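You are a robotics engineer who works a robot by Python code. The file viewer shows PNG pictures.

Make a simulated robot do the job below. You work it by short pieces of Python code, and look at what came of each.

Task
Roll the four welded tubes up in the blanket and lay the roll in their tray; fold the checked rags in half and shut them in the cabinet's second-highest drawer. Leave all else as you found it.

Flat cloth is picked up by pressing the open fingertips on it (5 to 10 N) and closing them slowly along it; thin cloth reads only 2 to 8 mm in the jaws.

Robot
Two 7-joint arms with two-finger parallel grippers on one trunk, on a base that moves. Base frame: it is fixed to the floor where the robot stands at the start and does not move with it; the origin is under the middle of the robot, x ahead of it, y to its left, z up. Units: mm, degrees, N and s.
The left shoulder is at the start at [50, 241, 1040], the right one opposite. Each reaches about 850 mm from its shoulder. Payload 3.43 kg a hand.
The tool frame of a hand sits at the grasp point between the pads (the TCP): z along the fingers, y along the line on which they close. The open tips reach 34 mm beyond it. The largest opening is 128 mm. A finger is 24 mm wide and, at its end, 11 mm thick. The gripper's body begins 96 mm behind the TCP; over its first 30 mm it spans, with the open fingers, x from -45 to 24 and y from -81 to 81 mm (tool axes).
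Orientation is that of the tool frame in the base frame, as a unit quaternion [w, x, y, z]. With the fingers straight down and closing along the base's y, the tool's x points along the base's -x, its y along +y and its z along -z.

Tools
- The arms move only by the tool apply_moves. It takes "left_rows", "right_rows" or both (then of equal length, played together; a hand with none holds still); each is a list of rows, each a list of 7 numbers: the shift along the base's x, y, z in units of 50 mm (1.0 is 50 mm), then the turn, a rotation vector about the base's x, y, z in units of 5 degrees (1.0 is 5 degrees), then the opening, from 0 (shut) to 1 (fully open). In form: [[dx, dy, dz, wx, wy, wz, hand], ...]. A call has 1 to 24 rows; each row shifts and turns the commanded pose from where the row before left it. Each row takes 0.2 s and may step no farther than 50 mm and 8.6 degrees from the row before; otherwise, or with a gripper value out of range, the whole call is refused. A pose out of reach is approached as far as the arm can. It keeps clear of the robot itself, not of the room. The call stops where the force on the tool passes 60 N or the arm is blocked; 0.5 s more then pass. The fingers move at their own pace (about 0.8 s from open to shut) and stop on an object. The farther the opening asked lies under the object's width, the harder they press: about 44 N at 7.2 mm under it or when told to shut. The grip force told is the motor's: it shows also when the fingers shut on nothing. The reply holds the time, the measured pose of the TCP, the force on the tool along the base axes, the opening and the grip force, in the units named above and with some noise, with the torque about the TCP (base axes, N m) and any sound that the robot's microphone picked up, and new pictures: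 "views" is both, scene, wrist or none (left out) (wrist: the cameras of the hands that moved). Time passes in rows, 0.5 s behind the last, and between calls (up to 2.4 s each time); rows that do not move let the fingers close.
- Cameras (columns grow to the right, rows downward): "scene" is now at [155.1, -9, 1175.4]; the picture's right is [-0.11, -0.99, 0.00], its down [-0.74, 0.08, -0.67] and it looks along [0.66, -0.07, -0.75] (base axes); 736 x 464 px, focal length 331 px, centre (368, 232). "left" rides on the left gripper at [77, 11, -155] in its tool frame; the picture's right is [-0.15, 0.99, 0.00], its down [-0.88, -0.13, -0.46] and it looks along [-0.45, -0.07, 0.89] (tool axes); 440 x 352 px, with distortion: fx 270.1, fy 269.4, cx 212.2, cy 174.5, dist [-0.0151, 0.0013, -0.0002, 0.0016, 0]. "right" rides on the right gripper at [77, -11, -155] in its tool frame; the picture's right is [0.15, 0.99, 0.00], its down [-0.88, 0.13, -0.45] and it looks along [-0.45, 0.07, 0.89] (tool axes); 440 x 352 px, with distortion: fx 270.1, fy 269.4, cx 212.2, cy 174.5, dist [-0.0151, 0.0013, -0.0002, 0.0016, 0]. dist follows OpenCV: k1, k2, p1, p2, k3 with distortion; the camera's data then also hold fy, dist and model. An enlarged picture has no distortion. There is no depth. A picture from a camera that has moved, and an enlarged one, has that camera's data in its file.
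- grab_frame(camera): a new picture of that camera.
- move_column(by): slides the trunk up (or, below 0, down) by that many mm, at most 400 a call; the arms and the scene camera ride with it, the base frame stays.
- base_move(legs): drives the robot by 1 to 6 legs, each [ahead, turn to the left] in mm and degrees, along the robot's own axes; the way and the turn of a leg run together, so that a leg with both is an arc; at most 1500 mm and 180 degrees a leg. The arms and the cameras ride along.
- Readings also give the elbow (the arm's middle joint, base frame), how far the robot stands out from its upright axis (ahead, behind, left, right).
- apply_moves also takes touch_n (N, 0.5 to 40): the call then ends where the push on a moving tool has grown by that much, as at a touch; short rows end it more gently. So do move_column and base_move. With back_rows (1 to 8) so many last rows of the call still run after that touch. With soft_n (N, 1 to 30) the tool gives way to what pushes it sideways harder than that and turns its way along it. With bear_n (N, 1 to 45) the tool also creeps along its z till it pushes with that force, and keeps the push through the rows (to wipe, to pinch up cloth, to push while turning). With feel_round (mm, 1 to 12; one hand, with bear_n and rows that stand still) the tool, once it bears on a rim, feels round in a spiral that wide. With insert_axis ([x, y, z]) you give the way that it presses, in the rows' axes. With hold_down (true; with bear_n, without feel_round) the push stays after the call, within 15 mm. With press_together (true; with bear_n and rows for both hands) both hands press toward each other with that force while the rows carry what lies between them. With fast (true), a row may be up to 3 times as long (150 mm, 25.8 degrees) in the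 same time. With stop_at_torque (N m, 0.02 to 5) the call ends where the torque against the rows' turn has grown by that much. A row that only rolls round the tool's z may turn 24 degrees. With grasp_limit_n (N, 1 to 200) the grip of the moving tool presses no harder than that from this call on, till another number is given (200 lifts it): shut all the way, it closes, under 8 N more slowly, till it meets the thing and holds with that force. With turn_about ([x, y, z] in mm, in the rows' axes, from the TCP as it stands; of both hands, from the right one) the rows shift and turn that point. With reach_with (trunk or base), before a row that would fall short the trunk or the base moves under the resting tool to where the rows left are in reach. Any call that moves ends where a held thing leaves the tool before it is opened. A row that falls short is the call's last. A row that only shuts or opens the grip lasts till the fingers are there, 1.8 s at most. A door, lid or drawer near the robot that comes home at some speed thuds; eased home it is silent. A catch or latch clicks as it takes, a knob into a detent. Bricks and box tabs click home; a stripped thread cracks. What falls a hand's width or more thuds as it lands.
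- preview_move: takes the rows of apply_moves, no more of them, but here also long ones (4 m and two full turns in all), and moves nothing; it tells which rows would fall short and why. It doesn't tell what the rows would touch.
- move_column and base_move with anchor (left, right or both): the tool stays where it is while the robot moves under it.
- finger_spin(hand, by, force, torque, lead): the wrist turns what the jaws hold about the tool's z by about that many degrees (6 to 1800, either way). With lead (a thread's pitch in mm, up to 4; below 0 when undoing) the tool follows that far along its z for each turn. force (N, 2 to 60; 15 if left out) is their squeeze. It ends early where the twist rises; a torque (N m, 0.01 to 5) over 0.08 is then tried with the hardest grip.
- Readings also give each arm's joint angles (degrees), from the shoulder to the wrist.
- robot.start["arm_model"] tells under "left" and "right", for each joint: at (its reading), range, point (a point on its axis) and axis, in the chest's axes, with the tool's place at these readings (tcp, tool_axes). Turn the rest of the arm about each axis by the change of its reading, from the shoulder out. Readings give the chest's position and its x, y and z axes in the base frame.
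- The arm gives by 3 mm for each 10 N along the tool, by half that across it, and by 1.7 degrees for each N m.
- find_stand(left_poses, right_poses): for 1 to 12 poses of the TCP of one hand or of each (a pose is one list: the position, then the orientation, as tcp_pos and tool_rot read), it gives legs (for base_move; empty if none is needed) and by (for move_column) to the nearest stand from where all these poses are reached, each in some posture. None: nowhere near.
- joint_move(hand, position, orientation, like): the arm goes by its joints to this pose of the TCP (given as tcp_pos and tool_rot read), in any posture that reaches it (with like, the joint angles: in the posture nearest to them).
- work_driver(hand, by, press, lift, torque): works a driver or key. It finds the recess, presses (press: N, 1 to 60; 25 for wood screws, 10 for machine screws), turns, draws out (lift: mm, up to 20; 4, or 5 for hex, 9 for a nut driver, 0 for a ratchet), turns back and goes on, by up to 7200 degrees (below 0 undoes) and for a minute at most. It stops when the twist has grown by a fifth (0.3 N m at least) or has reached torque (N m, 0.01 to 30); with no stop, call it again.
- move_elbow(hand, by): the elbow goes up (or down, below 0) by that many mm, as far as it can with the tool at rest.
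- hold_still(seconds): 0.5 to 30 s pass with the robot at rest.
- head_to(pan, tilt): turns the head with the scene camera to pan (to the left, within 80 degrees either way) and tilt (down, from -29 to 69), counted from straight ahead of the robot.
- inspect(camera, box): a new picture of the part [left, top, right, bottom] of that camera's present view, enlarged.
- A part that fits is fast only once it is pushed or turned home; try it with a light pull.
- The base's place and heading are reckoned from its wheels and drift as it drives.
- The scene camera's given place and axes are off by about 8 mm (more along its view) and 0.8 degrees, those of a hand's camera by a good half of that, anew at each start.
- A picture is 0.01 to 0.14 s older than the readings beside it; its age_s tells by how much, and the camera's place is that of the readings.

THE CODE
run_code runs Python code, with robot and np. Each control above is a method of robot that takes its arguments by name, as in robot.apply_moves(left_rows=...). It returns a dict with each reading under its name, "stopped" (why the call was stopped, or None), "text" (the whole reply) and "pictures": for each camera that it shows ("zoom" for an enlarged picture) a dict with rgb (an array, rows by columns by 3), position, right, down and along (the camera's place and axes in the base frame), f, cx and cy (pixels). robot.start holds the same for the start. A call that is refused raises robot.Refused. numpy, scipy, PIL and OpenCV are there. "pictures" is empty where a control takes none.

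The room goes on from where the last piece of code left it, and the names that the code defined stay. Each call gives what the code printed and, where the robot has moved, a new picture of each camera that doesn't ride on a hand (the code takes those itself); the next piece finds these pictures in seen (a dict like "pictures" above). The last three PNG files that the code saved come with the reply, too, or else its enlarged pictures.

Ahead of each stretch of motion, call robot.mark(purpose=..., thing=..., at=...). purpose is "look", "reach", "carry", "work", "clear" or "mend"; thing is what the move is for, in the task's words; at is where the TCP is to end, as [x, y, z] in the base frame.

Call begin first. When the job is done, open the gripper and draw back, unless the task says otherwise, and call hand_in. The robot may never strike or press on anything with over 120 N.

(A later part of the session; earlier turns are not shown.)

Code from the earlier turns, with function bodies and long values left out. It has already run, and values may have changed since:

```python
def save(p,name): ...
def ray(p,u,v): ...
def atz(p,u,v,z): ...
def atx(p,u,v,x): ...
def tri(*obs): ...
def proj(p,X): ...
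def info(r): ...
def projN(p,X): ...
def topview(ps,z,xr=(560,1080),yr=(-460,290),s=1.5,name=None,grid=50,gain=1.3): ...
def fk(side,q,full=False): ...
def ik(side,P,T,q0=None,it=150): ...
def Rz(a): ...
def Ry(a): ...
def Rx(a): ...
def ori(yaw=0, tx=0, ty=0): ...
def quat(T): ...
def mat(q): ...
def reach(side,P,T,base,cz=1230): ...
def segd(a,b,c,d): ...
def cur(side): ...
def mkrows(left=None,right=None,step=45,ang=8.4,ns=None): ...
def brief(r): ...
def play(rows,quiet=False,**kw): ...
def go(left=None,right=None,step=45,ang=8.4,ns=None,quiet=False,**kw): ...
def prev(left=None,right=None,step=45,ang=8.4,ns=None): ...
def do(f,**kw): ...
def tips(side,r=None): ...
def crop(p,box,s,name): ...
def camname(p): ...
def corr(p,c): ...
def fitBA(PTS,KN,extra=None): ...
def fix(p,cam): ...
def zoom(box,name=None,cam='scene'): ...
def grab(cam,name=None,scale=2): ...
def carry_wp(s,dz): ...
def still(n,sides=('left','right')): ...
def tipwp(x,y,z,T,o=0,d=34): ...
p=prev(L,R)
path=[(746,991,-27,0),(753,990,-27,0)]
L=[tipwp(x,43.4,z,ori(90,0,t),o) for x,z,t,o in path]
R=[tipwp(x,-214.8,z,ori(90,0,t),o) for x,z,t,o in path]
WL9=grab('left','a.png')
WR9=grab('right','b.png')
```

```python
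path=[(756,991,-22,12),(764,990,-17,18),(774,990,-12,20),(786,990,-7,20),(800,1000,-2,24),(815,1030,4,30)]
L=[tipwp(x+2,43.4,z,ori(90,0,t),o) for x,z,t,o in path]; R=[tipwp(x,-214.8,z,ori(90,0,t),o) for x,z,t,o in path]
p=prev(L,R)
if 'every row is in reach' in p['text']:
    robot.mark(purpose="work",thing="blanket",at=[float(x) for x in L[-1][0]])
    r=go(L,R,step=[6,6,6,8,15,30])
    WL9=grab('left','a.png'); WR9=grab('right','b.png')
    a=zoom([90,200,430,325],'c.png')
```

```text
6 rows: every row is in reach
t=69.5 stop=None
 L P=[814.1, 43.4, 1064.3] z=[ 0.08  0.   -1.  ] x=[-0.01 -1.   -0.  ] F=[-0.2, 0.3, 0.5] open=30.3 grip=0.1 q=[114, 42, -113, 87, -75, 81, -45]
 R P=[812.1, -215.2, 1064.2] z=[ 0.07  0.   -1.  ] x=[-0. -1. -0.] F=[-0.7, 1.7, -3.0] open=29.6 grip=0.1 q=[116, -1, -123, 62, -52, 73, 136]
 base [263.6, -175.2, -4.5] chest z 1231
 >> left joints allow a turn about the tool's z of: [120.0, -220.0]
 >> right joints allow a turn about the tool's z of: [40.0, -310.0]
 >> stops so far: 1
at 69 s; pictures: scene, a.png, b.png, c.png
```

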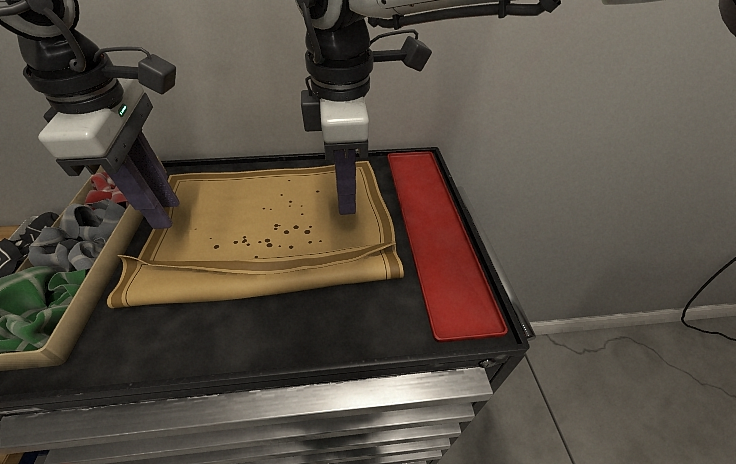

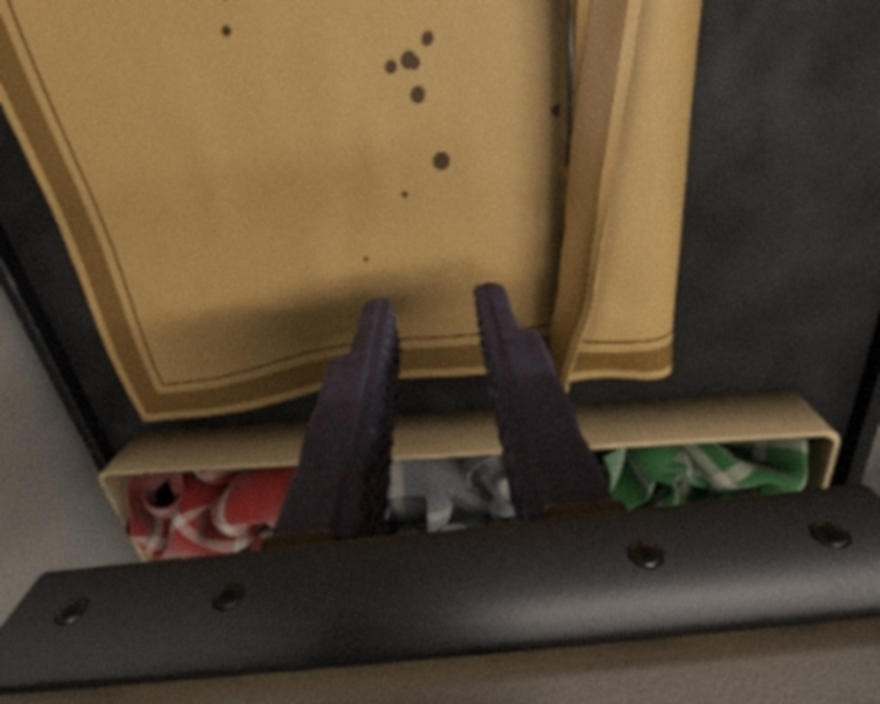

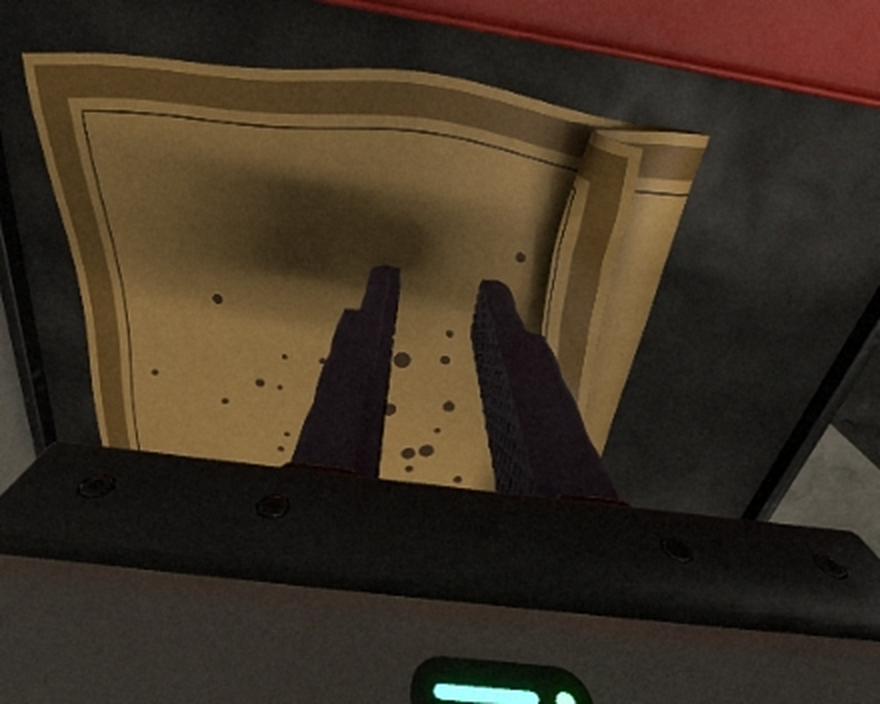

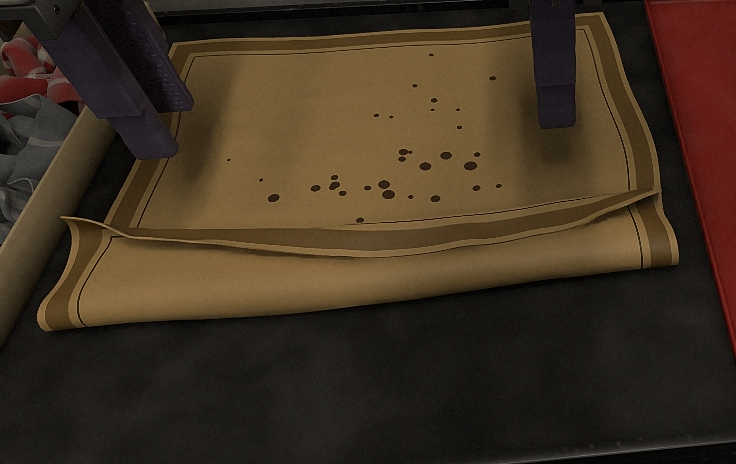

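```python
WL9=grab('left'); WR9=grab('right'); S5=grab('scene')
a=zoom([90,150,430,325],'c.png')
topview([WL9],961,xr=(650,1060),yr=(-150,170),s=2,name='a.png',grid=25)
topview([WR9],961,xr=(650,1060),yr=(-330,-50),s=2,name='b.png',grid=25)
print('right corner of hem',tri((WR9,641/2,147/2),(a,660,187)))
```

```text
right corner of hem (array([ 761.268, -280.147, 1042.561]), [1.3, 1.3])
at 69 s; pictures: c.png, a.png, b.png
```

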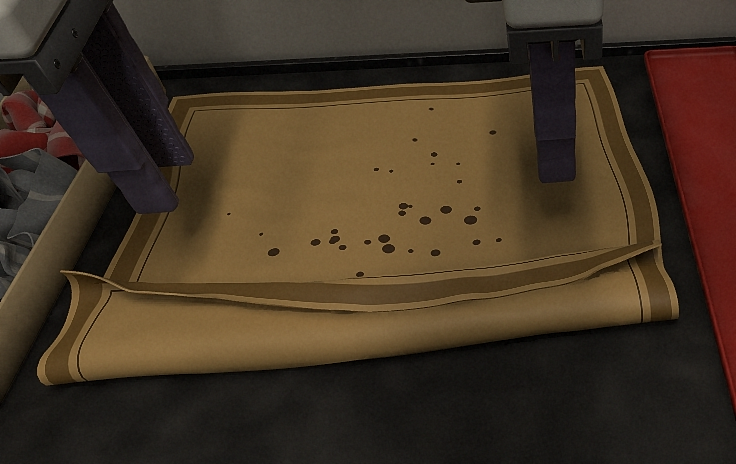

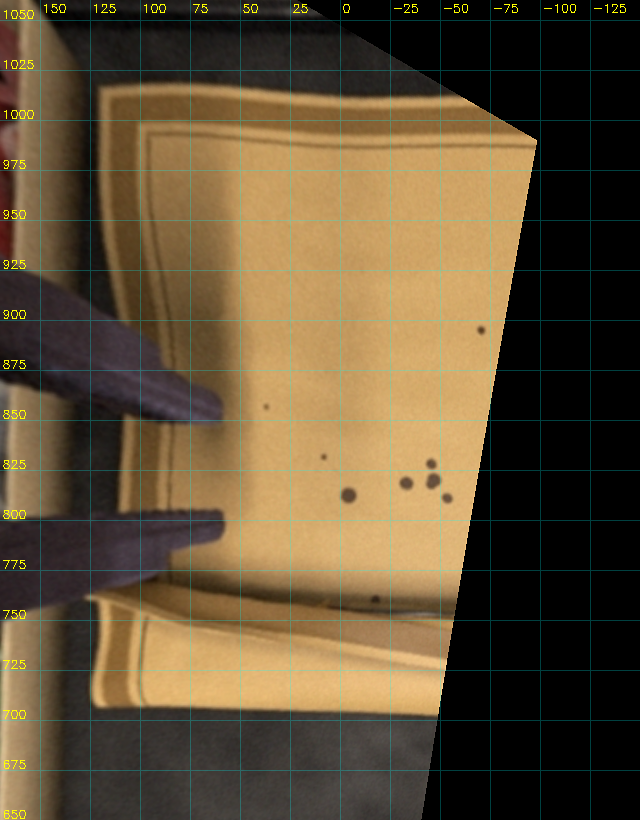

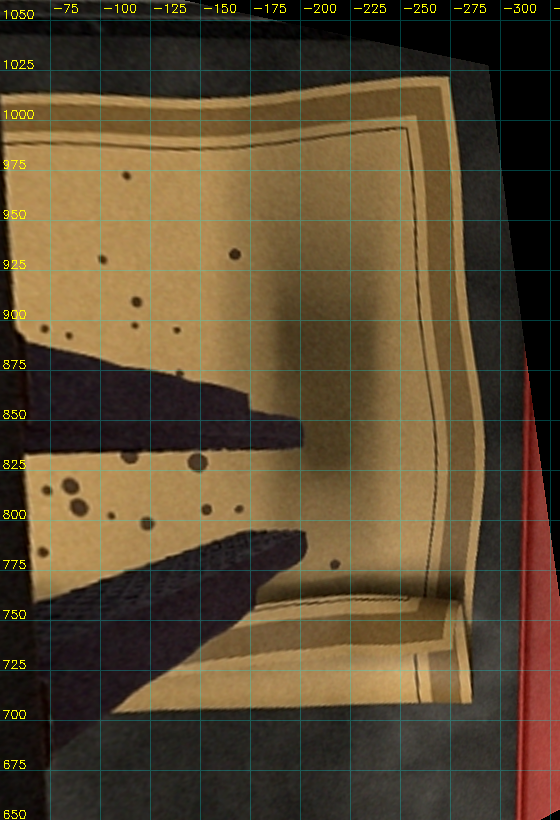

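```python
A=zoom([340,225,430,290],'a.png'); B=zoom([255,45,375,141],'b.png',cam='right'); C=zoom([95,240,200,315],'c.png')
```

```text
at 69 s; pictures: a.png, b.png, c.png
```

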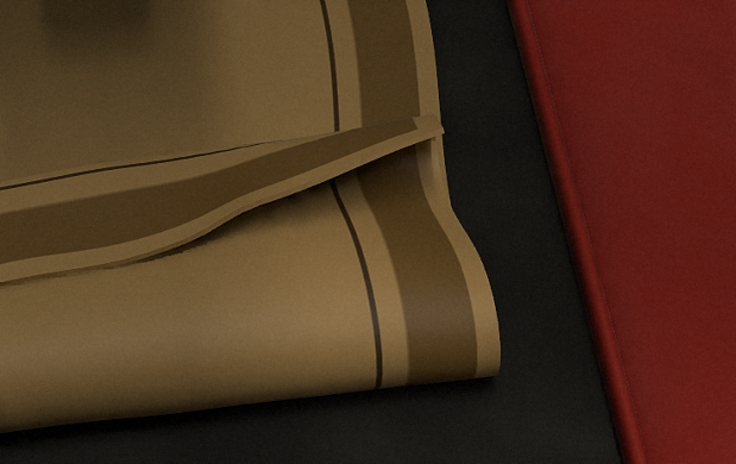

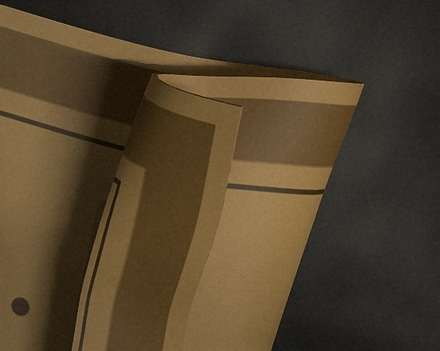

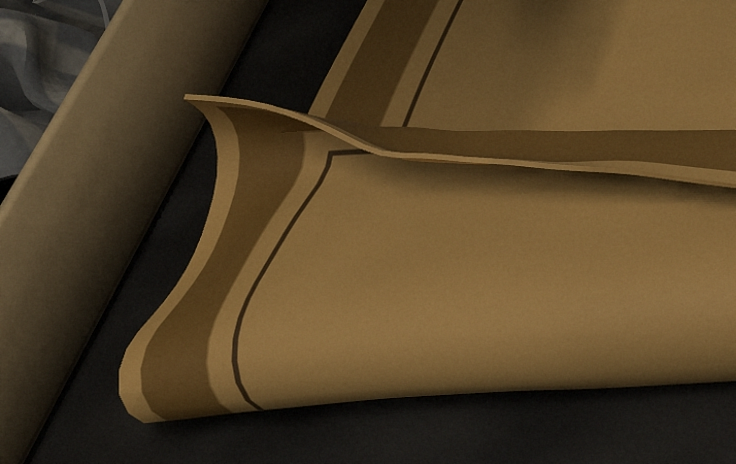

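```python
print('hem corner R',tri((A,443,131),(B,242,106)))
print('band corner',tri((A,418,128),(B,215,124)))
for u,v in [(160,75),(363,84),(300,80),(230,76)]:
    o,d=ray(B,u,v); print((u,v),[(z,atz(B,u,v,z).round(0)[:2].tolist(),proj(A,atz(B,u,v,z)).round(0).tolist()) for z in (965,980,995,1010)])
D=zoom([240,130,360,226],'b.png',cam='left')
E=zoom([255,0,375,96],'a.png',cam='left')
```

```text
hem corner R (array([ 747.822, -279.375, 1002.307]), [0.6, 0.6])
band corner (array([ 751.427, -274.944,  999.833]), [0.7, 0.7])
(160, 75) [(965, [758.0, -280.0], [424.0, 210.0]), (980, [761.0, -281.0], [428.0, 153.0]), (995, [765.0, -282.0], [434.0, 93.0]), (1010, [768.0, -282.0], [439.0, 32.0])]
(363, 84) [(965, [710.0, -286.0], [491.0, 387.0]), (980, [716.0, -286.0], [493.0, 318.0]), (995, [722.0, -286.0], [496.0, 247.0]), (1010, [729.0, -287.0], [498.0, 174.0])]
(300, 80) [(965, [725.0, -284.0], [471.0, 330.0]), (980, [730.0, -285.0], [474.0, 265.0]), (995, [736.0, -285.0], [477.0, 197.0]), (1010, [741.0, -286.0], [480.0, 128.0])]
(230, 76) [(965, [741.0, -283.0], [448.0, 268.0]), (980, [746.0, -283.0], [452.0, 207.0]), (995, [750.0, -284.0], [456.0, 144.0]), (1010, [754.0, -284.0], [460.0, 79.0])]
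at 69 s; pictures: b.png, a.png
```

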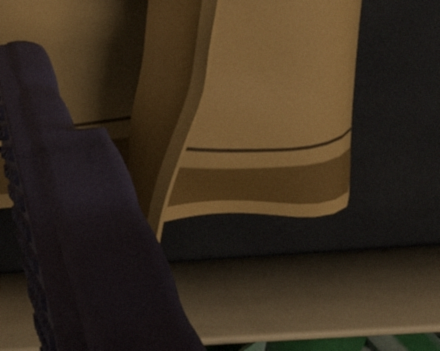

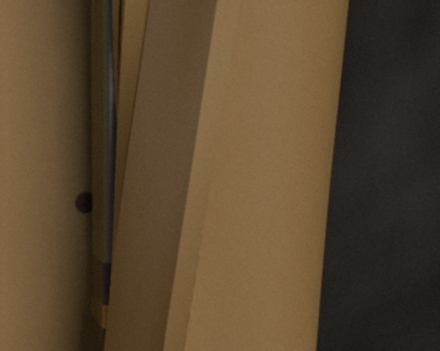

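```python
def lowwp(x,y,z,T,o):
    # waypoint so that the lowest edge of the fingertips is at (x,y,z)
    sx=-np.sign(T[2,0]) if abs(T[2,0])>0.05 else 0
    return (np.array([x,y,z],float)-34*T[:,2]-11*sx*T[:,0],T,o)
TFL=ori(180,0,24); TFR=Rz(6)@ori(180,0,38)
L=[([900,46,1070],ori(135,0,14),36),lowwp(999,48,985,TFL,38)]
R=[([890,-218,1070],ori(138,0,22),36),lowwp(1000,-220,985,TFR,38)]
p=prev(L+[lowwp(999,48,958,TFL,38)],R+[lowwp(1000,-220,958,TFR,38),lowwp(1000,-205,958,TFR,0)])if False else None
p=prev(L+[lowwp(999,48,958,TFL,38),lowwp(999,33,958,TFL,0)],R+[lowwp(1000,-220,958,TFR,38),lowwp(1000,-205,958,TFR,0)])
if 'every row is in reach' in p['text']:
    robot.mark(purpose="reach",thing="blanket",at=[float(x) for x in lowwp(999,48,961,TFL,38)[0]])
    r=go(L,R)
    WL9=grab('left','a.png'); WR9=grab('right','b.png')
```

```text
15 rows: every row is in reach
t=72.9 stop=None
 L P=[996.2, 47.7, 1020.6] z=[ 0.41 -0.01 -0.91] x=[0.91 0.   0.41] F=[-1.2, 2.5, -0.1] open=36.4 grip=0.0 q=[101, 26, -116, 51, -80, 59, 29]
 R P=[987.6, -221.2, 1018.4] z=[ 0.62  0.06 -0.78] x=[0.78 0.08 0.62] F=[-1.0, 2.3, -0.1] open=38.6 grip=0.2 q=[100, -4, -124, 46, -85, 43, 48]
 base [263.6, -175.2, -4.5] chest z 1231
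 >> left joints allow a turn about the tool's z of: [200.0, -140.0]
 >> right joints allow a turn about the tool's z of: [120.0, -220.0]
 >> stops so far: 1
at 73 s; pictures: scene, a.png, b.png
```

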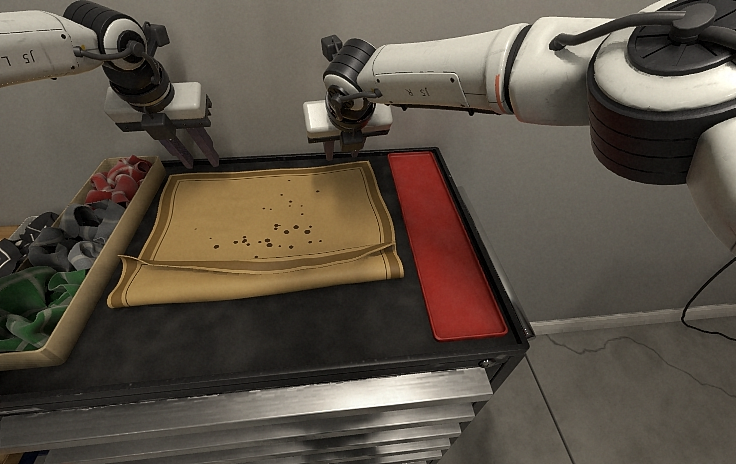

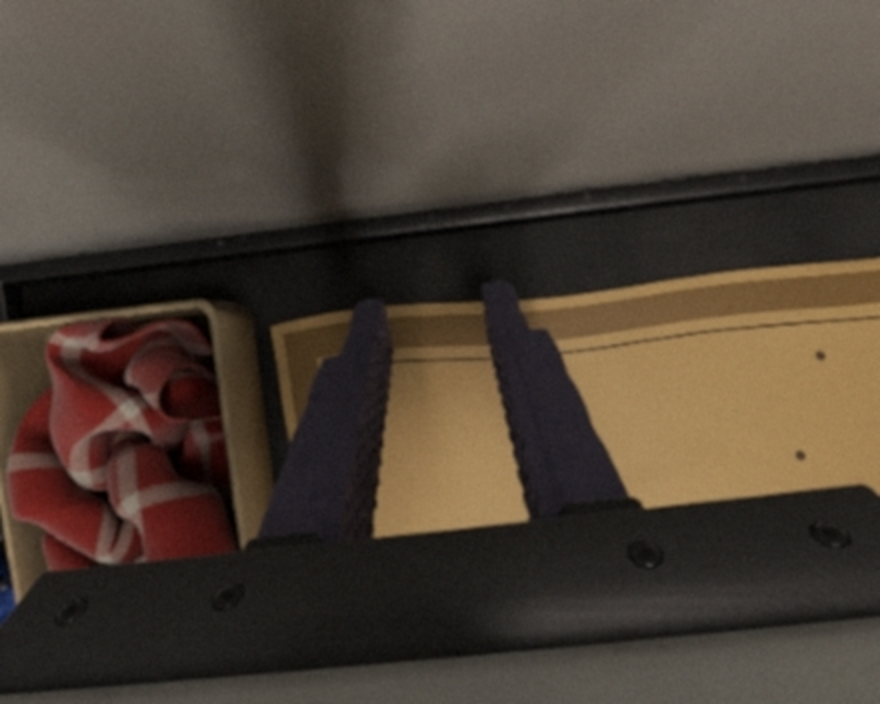

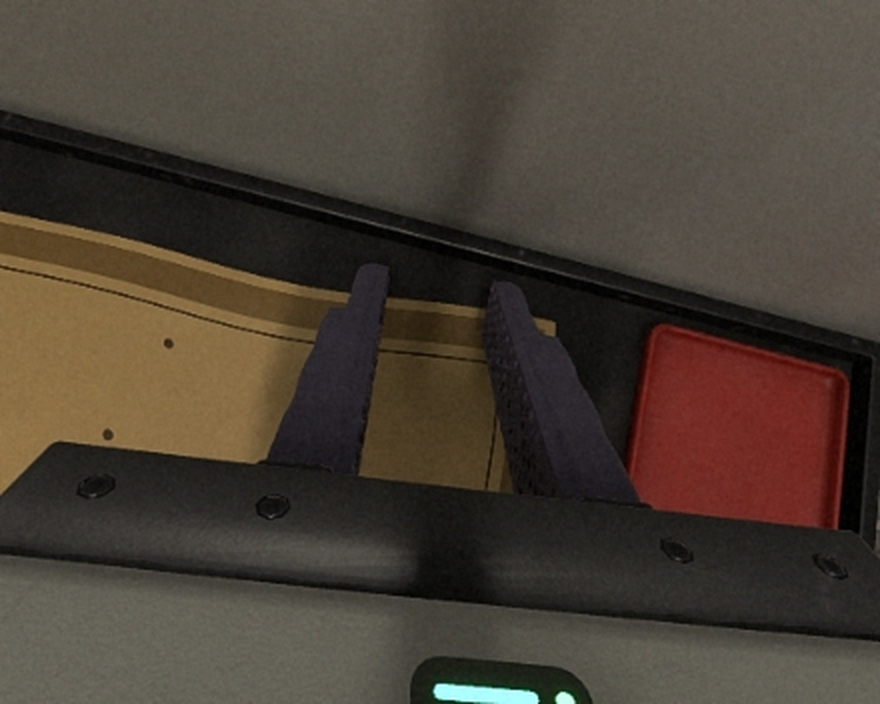

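```python
print(atz(WL9,440/2,302/2,961),atz(WR9,435/2,302/2,961),atz(WL9,271/2,325/2,961),atz(WR9,555/2,322/2,961))
robot.mark(purpose="reach",thing="blanket",at=[float(x) for x in lowwp(1000,52,961,TFL,38)[0]])
r=go([lowwp(1000,52,963,TFL,40)],[lowwp(1003,-220,963,TFR,40)],step=12)
try:
    r=play(still(6),bear_n=7,insert_axis=[0,0,-1])
except robot.Refused as e: print('refused',e)
```

```text
[1017.086   45.943  961.   ] [1017.012 -220.1    961.   ] [1017.485  121.75   961.   ] [1021.009 -274.916  961.   ]
t=73.9 stop=None
 L P=[995.7, 52.5, 998.5] z=[ 0.41  0.   -0.91] x=[ 0.91 -0.    0.41] F=[-0.4, 1.0, 1.6] open=39.3 grip=0.2 q=[99, 26, -116, 51, -81, 56, 29]
 R P=[990.5, -220.8, 996.4] z=[ 0.61  0.07 -0.79] x=[0.78 0.08 0.61] F=[0.0, 0.9, -1.2] open=38.6 grip=0.1 q=[97, -5, -124, 43, -85, 42, 46]
 base [263.6, -175.2, -4.5] chest z 1231
 >> left joints allow a turn about the tool's z of: [200.0, -140.0]
 >> right joints allow a turn about the tool's z of: [130.0, -210.0]
 >> stops so far: 1
t=75.3 stop=None
 L P=[995.5, 52.3, 996.4] z=[ 0.41  0.   -0.91] x=[0.91 0.   0.41] F=[0.0, 2.2, 6.8] open=39.3 grip=0.1 q=[98, 26, -116, 51, -81, 56, 30]
 R P=[990.6, -221.1, 994.8] z=[ 0.62  0.07 -0.78] x=[0.78 0.08 0.62] F=[-1.0, 0.0, 6.6] open=38.6 grip=0.0 q=[97, -5, -124, 43, -86, 42, 46]
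 base [263.6, -175.2, -4.5] chest z 1231
 >> left joints allow a turn about the tool's z of: [200.0, -140.0]
 >> right joints allow a turn about the tool's z of: [120.0, -210.0]
 >> stops so far: 1
at 75 s; pictures: scene
```

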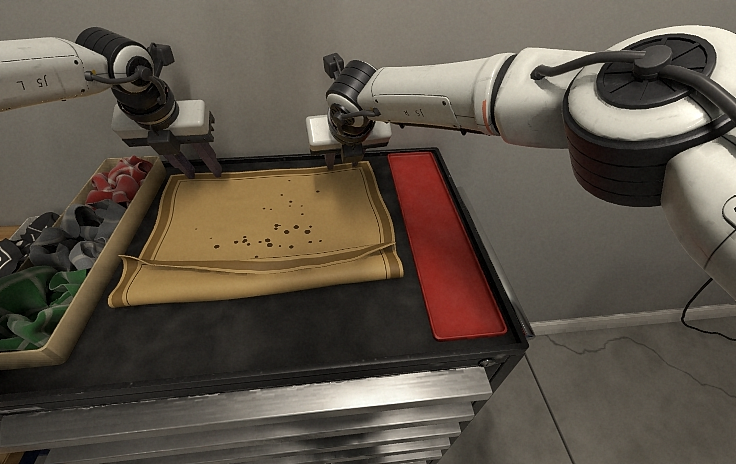

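```python
def pinch(dirs,o_start,bear=8,grip=30,frac=0.9,axis=(0,0,-1),lead=1):
    ops=[o_start]*lead+list(np.arange(o_start-4.5,11,-4.5))+[6,0,0,0]
    rows={s:[] for s in dirs}; o0=o_start
    for o in ops:
        d=(o0-max(o,6))/2*frac; o0=max(o,6)
        for s in dirs: rows[s].append([*(float(x) for x in np.array(dirs[s])*d/50),0,0,0,float(o/128)])
    return play(rows,bear_n=bear,grasp_limit_n=grip,insert_axis=list(axis))
robot.mark(purpose="work",thing="blanket",at=[995.5,37,996])
r=pinch({'left':[0,-1,0],'right':[-0.1,1,0]},39)
WL9=grab('left','a.png'); WR9=grab('right','b.png')
```

```text
t=83.4 stop=None
 L P=[995.3, 36.5, 996.3] z=[ 0.42  0.   -0.91] x=[0.91 0.   0.42] F=[0.1, 0.8, 8.4] open=2.4 grip=26.4 q=[99, 24, -116, 51, -82, 56, 32]
 R P=[989.5, -205.4, 994.9] z=[ 0.62  0.06 -0.78] x=[0.78 0.08 0.62] F=[-1.5, 0.7, 8.4] open=2.4 grip=26.3 q=[96, -8, -123, 40, -86, 43, 46]
 base [263.6, -175.2, -4.5] chest z 1231
 >> left joints allow a turn about the tool's z of: [200.0, -140.0]
 >> right joints allow a turn about the tool's z of: [120.0, -210.0]
 >> stops so far: 1
at 83 s; pictures: scene, a.png, b.png
```

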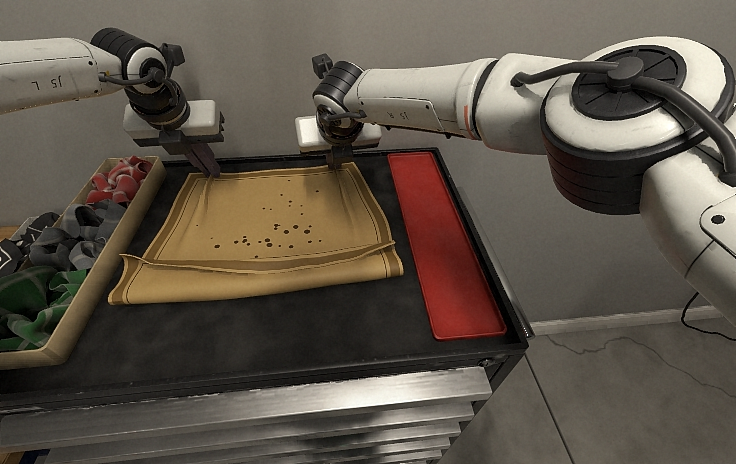

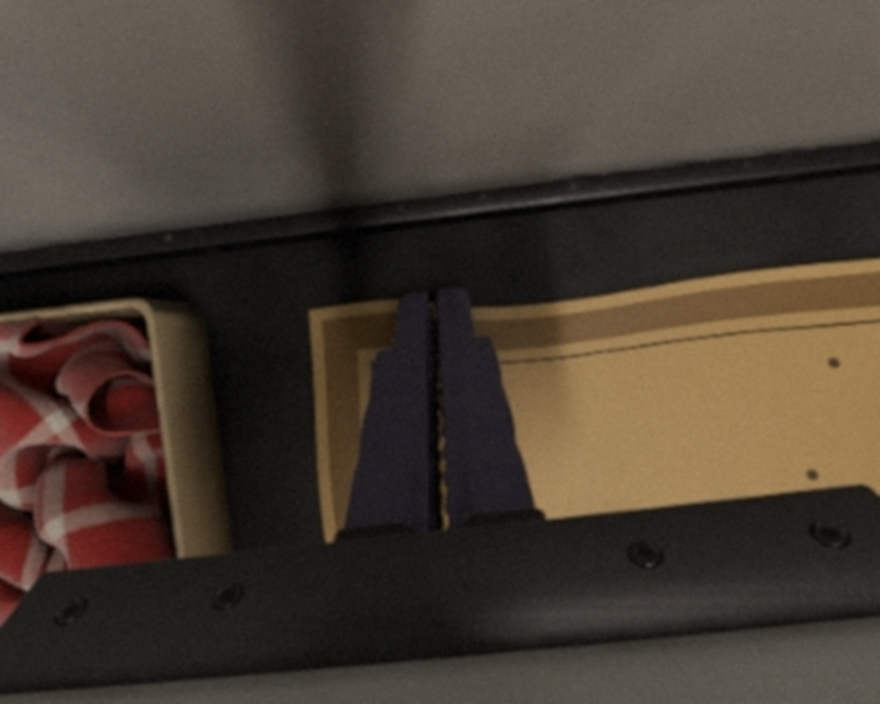

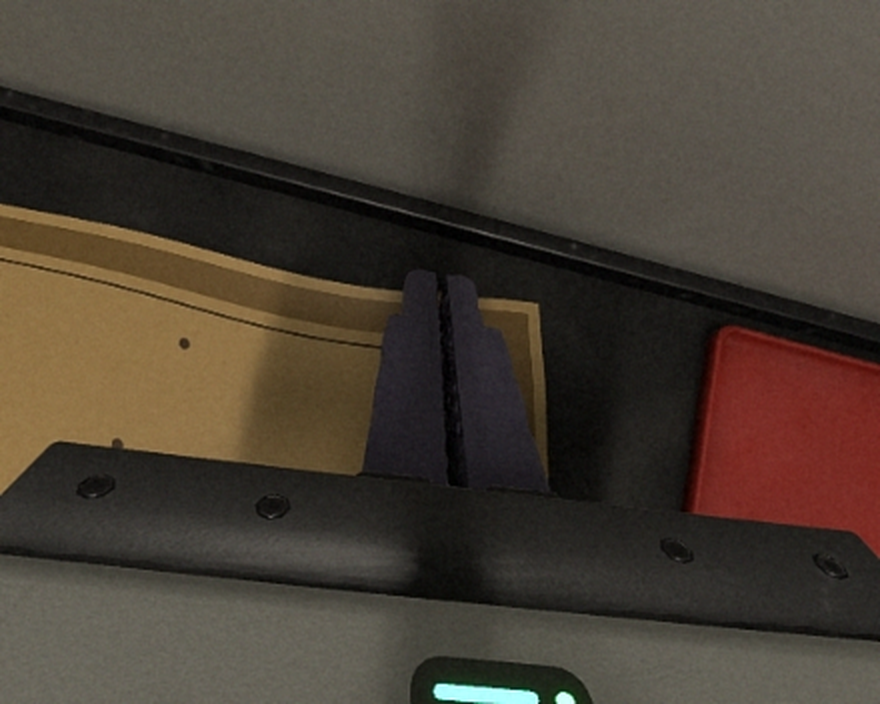

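```python
path=[(992,995,26,39),(965,1055,30,40),(920,1115,34,40),(860,1160,36,40),(790,1185,36,38),(720,1187,32,32),(660,1165,22,22),(612,1125,13,13)]
L=[lowwp(x,36.5,z,ori(180,0,a),0) for x,z,a,b in path]
R=[lowwp(x+2,-204,z,Rz(6*(1-i/7))@ori(180,0,b),0) for i,(x,z,a,b) in enumerate(path)]
p=prev(L,R,step=35)
if 'every row is in reach' in p['text']:
    robot.mark(purpose="work",thing="blanket",at=[float(x) for x in L[-1][0]])
    r=go(L,R,step=35)
    WL9=grab('left','a.png'); WR9=grab('right','b.png')
```

```text
19 rows: every row is in reach
t=87.7 stop=None
 L P=[615.5, 37.1, 1154.0] z=[ 0.22 -0.   -0.98] x=[0.98 0.   0.22] F=[2.4, -2.4, 1.1] open=2.4 grip=26.6 q=[146, 61, -114, 133, -66, 87, 71]
 R P=[617.4, -204.7, 1154.7] z=[ 0.22  0.01 -0.98] x=[ 0.98 -0.    0.22] F=[0.6, 3.7, -0.6] open=2.4 grip=26.0 q=[139, 13, -107, 111, -58, 71, 83]
 base [263.6, -175.2, -4.5] chest z 1230
 >> left joints allow a turn about the tool's z of: [240.0, -110.0]
 >> right joints allow a turn about the tool's z of: [120.0, -260.0]
 >> stops so far: 1
at 88 s; pictures: scene, a.png, b.png
```

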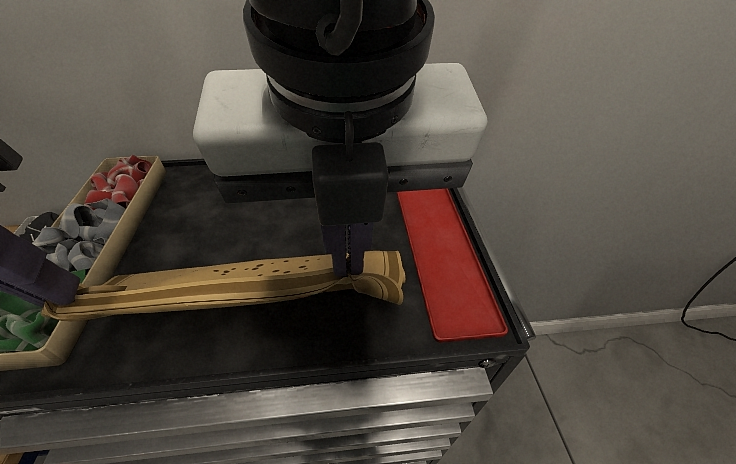

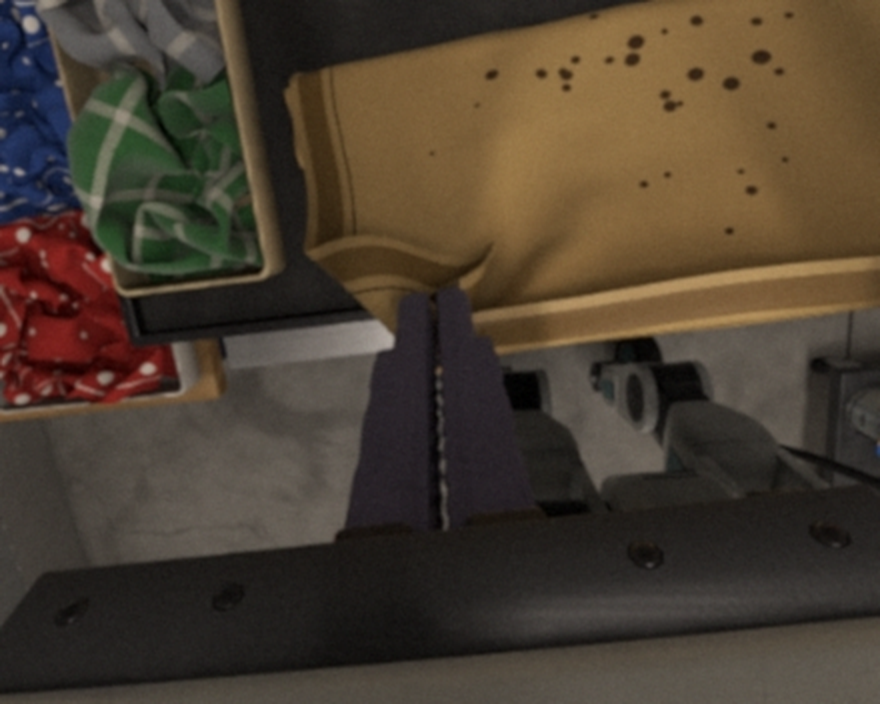

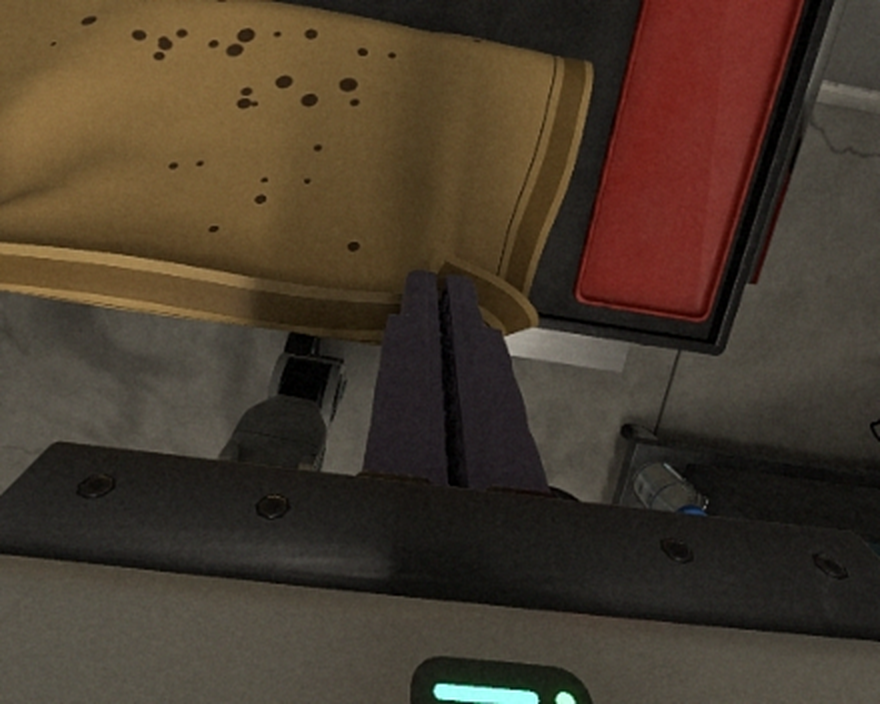

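```python
path=[(592,1100,8),(576,1068,3.5)]
L=[lowwp(x,36.5,z,ori(180,0,a),0) for x,z,a in path]; R=[lowwp(x+2,-204,z,ori(180,0,a),0) for x,z,a in path]
L2=[lowwp(576,36.5,1068,ori(180,0,3.5),36),([610,30,1135],ori(160),60)]; R2_=[lowwp(578,-204,1068,ori(180,0,3.5),36),([610,-200,1135],ori(160),60)]
p=prev(L+L2,R+R2_,step=25)
if 'every row is in reach' in p['text']:
    robot.mark(purpose="work",thing="blanket",at=[float(x) for x in L[-1][0]])
    r=go(L,R,step=25,quiet=True)
    robot.mark(purpose="clear",thing="blanket",at=[610,30,1135])
    r=go(L2,R2_,step=25)
    WL9=grab('left','a.png'); WR9=grab('right','b.png')
```

```text
8 rows: every row is in reach
t=90.9 stop=None
 L P=[610.7, 30.2, 1134.7] z=[-0.  0. -1.] x=[ 0.94 -0.34 -0.  ] F=[-1.1, 1.3, -1.5] open=60.4 grip=0.1 q=[137, 57, -114, 125, -60, 90, 47]
 R P=[609.9, -200.5, 1134.3] z=[ 0. -0. -1.] x=[ 0.94 -0.34  0.  ] F=[-0.6, 1.1, 1.1] open=60.5 grip=0.1 q=[135, 10, -110, 103, -47, 73, 93]
 base [263.6, -175.2, -4.5] chest z 1231
 >> left joints allow a turn about the tool's z of: [220.0, -130.0]
 >> right joints allow a turn about the tool's z of: [120.0, -280.0]
 >> stops so far: 1
at 91 s; pictures: scene, a.png, b.png
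```

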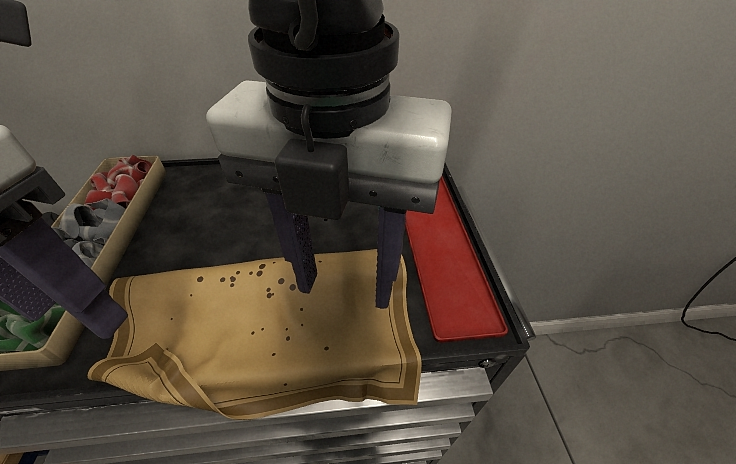

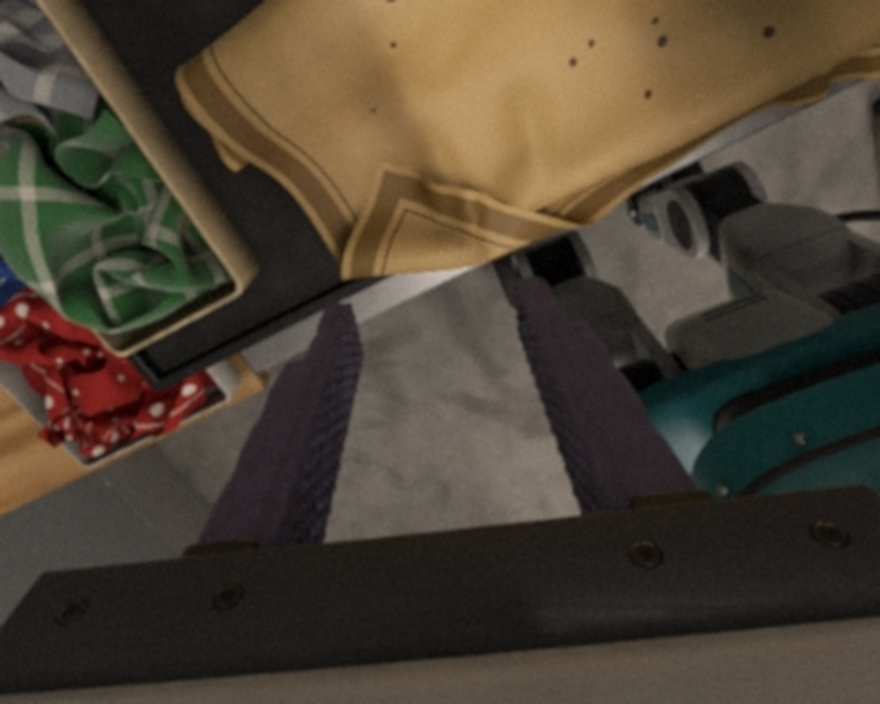

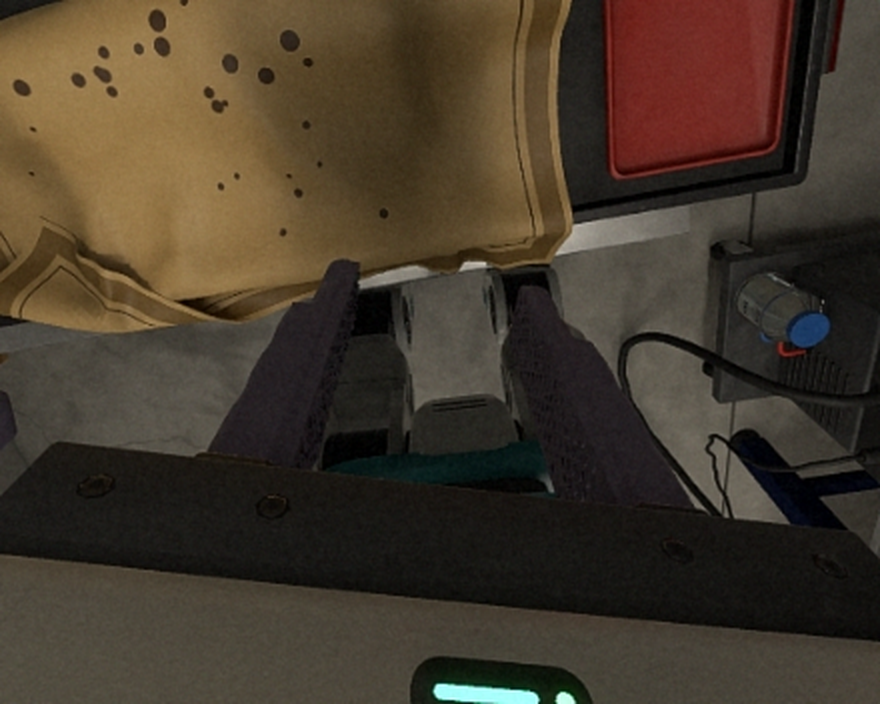

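```python
TBL=ori(90,-18); TBR=ori(90,-2)
L=[([690,25,1100],ori(120,-10),80),([737,25,1055],TBL,84)]
R=[([690,-185,1100],ori(120,-1),80),([738,-172,1055],TBR,84)]
p=prev(L,R)
if 'every row is in reach' in p['text']:
    robot.mark(purpose="reach",thing="blanket",at=[737,14,1001])
    r=go(L,R)
    WL9=grab('left','a.png'); WR9=grab('right','b.png'); S6=grab('scene')
```

```text
9 rows: every row is in reach
t=93.6 stop=None
 L P=[737.1, 24.9, 1055.8] z=[-0.   -0.31 -0.95] x=[ 0.   -0.95  0.31] F=[-0.8, 1.8, 0.5] open=83.5 grip=0.1 q=[113, 58, -110, 103, -65, 73, -45]
 R P=[738.6, -171.9, 1055.7] z=[ 0.   -0.03 -1.  ] x=[-0.   -1.    0.03] F=[0.0, 1.1, -1.1] open=83.5 grip=0.0 q=[125, -8, -129, 73, -39, 67, 142]
 base [263.6, -175.2, -4.5] chest z 1231
 >> left joints allow a turn about the tool's z of: [130.0, -230.0]
 >> right joints allow a turn about the tool's z of: [30.0, -330.0]
 >> stops so far: 1
at 94 s; pictures: scene, a.png, b.png
```

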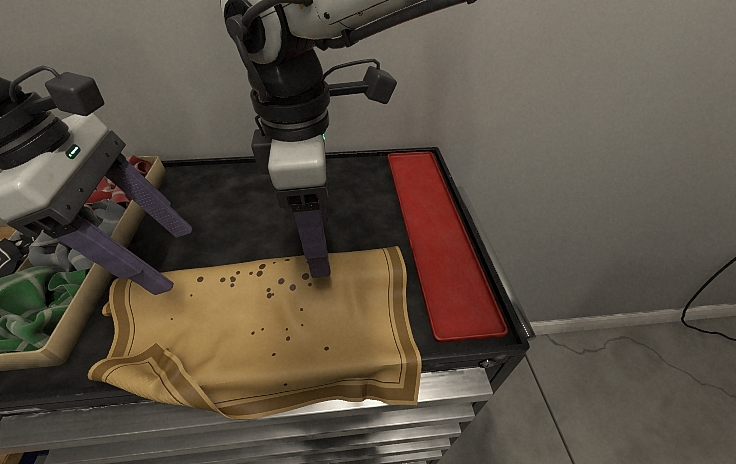

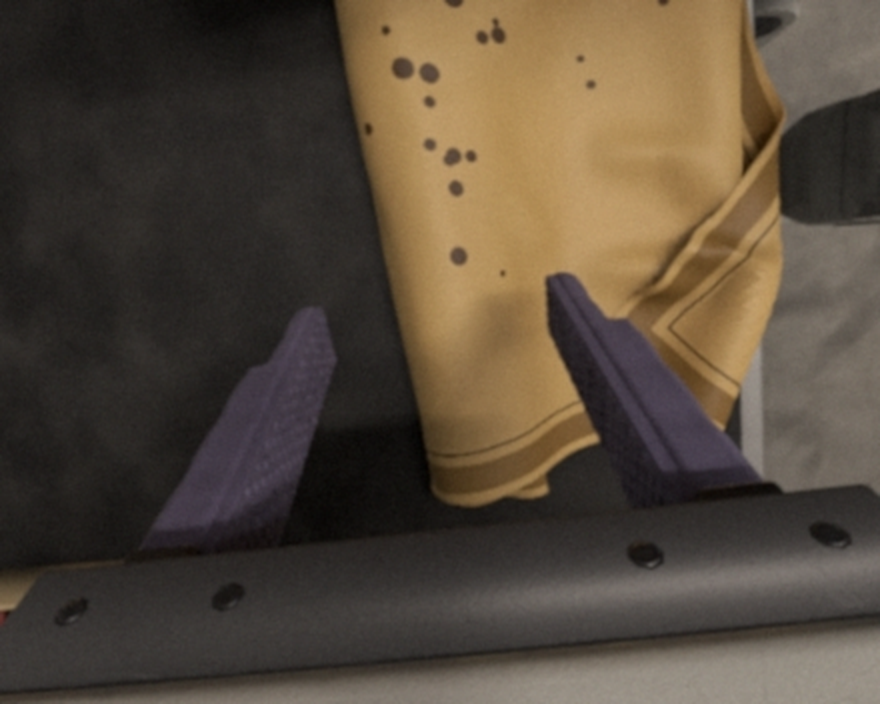

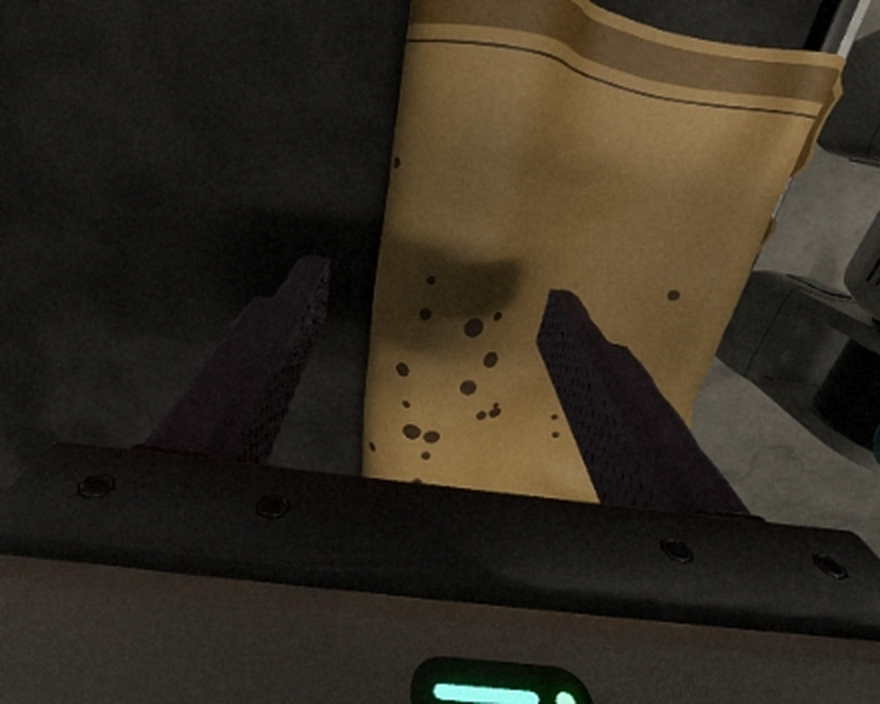

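```python
print('front L',[atz(WL9,u/2,v/2,975).round(1) for u,v in [(336,5),(394,300),(428,480)]])
print('front R',[atz(WR9,u/2,v/2,975).round(1) for u,v in [(411,5),(378,270),(362,470)]])
print('rear inner L',atz(WL9,548/2,490/2,972))
for a,b in [((402,68),(411,432)),((429,73),(431,437)),((498,35),(494,412)),((580,59),(555,417)),((591,85),(555,435))]:
    print(tri((WL9,a[0]/2,a[1]/2),(WR9,b[0]/2,b[1]/2)))
print(tri((WL9,458/2,256/2),(S6,200,279)),tri((WR9,673/2,295/2),(S6,326,348)))
A=zoom([80,250,200,400],'a.png'); B=zoom([340,230,460,330],'b.png')
```

```text
front L [array([ 764.4, -124.3,  975. ]), array([758.6,   7.7, 975. ]), array([755.5,  98.9, 975. ])]
front R [array([ 764.8, -273.2,  975. ]), array([ 765.4, -166.1,  975. ]), array([761.6, -48.9, 975. ])]
rear inner L [696.811 112.915 972.   ]
(array([738.955, -88.643, 990.03 ]), [0.1, 0.1])
(array([728.146, -85.605, 987.822]), [0.0, 0.0])
(array([696.68 , -99.366, 978.121]), [0.2, 0.2])
(array([657.777, -89.938, 959.548]), [0.1, 0.1])
(array([654.208, -77.788, 959.282]), [0.3, 0.3])
(array([726.163,  -8.132, 990.262]), [0.1, 0.1]) (array([ 619.814, -171.559,  965.1  ]), [0.1, 0.1])
at 94 s; pictures: a.png, b.png
```

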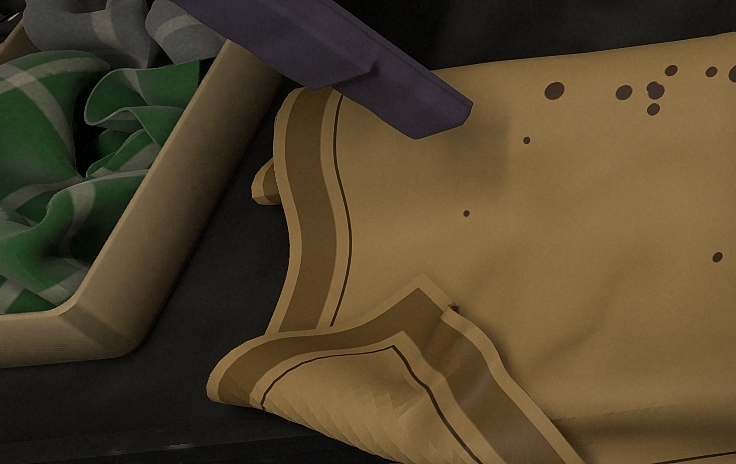

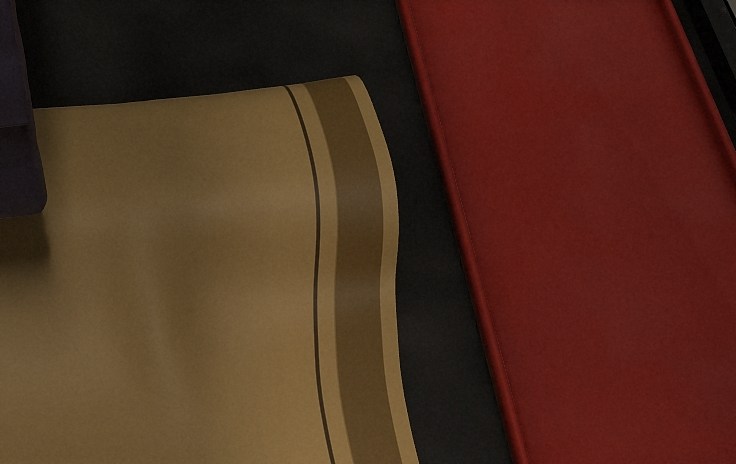

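```python
robot.mark(purpose="reach",thing="blanket",at=[734,14,1000])
L=[lowwp(729,6,985,TBL,86),lowwp(729,6,964.5,TBL,86)]
R=[tipwp(733,-173,985,TBR,86),tipwp(733,-173,964.5,TBR,86)]
r=go(L,R,step=[30,10])
L=[lowwp(734,6,964.5,TBL,60),lowwp(735,6,964.5,TBL,0)]; R=[tipwp(739,-173,964.5,TBR,60),tipwp(740,-173,964.5,TBR,0)]
r=go(L,R,ns=[4,1],grasp_limit_n=30)
r=play(still(3))
WL9=grab('left','a.png'); WR9=grab('right','b.png')
```

```text
t=95.0 stop=None
 L P=[728.9, 6.6, 999.5] z=[-0.   -0.31 -0.95] x=[ 0.   -0.95  0.31] F=[-0.6, 1.7, 2.3] open=86.4 grip=0.1 q=[107, 57, -112, 106, -71, 65, -42]
 R P=[732.7, -171.8, 998.4] z=[-0.   -0.04 -1.  ] x=[ 0.   -1.    0.04] F=[-0.2, 0.7, 0.6] open=86.5 grip=0.1 q=[118, -8, -129, 75, -47, 63, 147]
 base [263.6, -175.2, -4.5] chest z 1231
 >> left joints allow a turn about the tool's z of: [130.0, -220.0]
 >> right joints allow a turn about the tool's z of: [30.0, -330.0]
 >> stops so far: 1
t=96.9 stop=None
 L P=[735.0, 5.7, 1001.6] z=[ 0.01 -0.31 -0.95] x=[-0.   -0.95  0.31] F=[-1.6, 1.2, 0.6] open=44.7 grip=27.3 q=[106, 56, -112, 105, -71, 65, -42]
 R P=[739.7, -171.7, 998.7] z=[ 0.   -0.04 -1.  ] x=[ 0.   -1.    0.04] F=[-0.5, -0.4, -0.6] open=44.7 grip=27.9 q=[117, -8, -129, 73, -47, 64, 146]
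 base [263.6, -175.2, -4.5] chest z 1231
 >> left joints allow a turn about the tool's z of: [130.0, -220.0]
 >> right joints allow a turn about the tool's z of: [30.0, -330.0]
 >> stops so far: 1
t=97.7 stop=None
 L P=[734.9, 5.7, 1001.7] z=[ 0.01 -0.31 -0.95] x=[-0.   -0.95  0.31] F=[-1.4, 0.9, 0.1] open=44.7 grip=27.5 q=[106, 56, -112, 105, -71, 65, -42]
 R P=[739.7, -171.6, 998.6] z=[ 0.   -0.03 -1.  ] x=[ 0.   -1.    0.03] F=[0.5, -1.2, 1.9] open=44.7 grip=27.5 q=[117, -8, -129, 73, -47, 64, 146]
 base [263.6, -175.2, -4.5] chest z 1231
 >> left joints allow a turn about the tool's z of: [130.0, -220.0]
 >> right joints allow a turn about the tool's z of: [30.0, -330.0]
 >> stops so far: 1
at 98 s; pictures: scene, a.png, b.png
```

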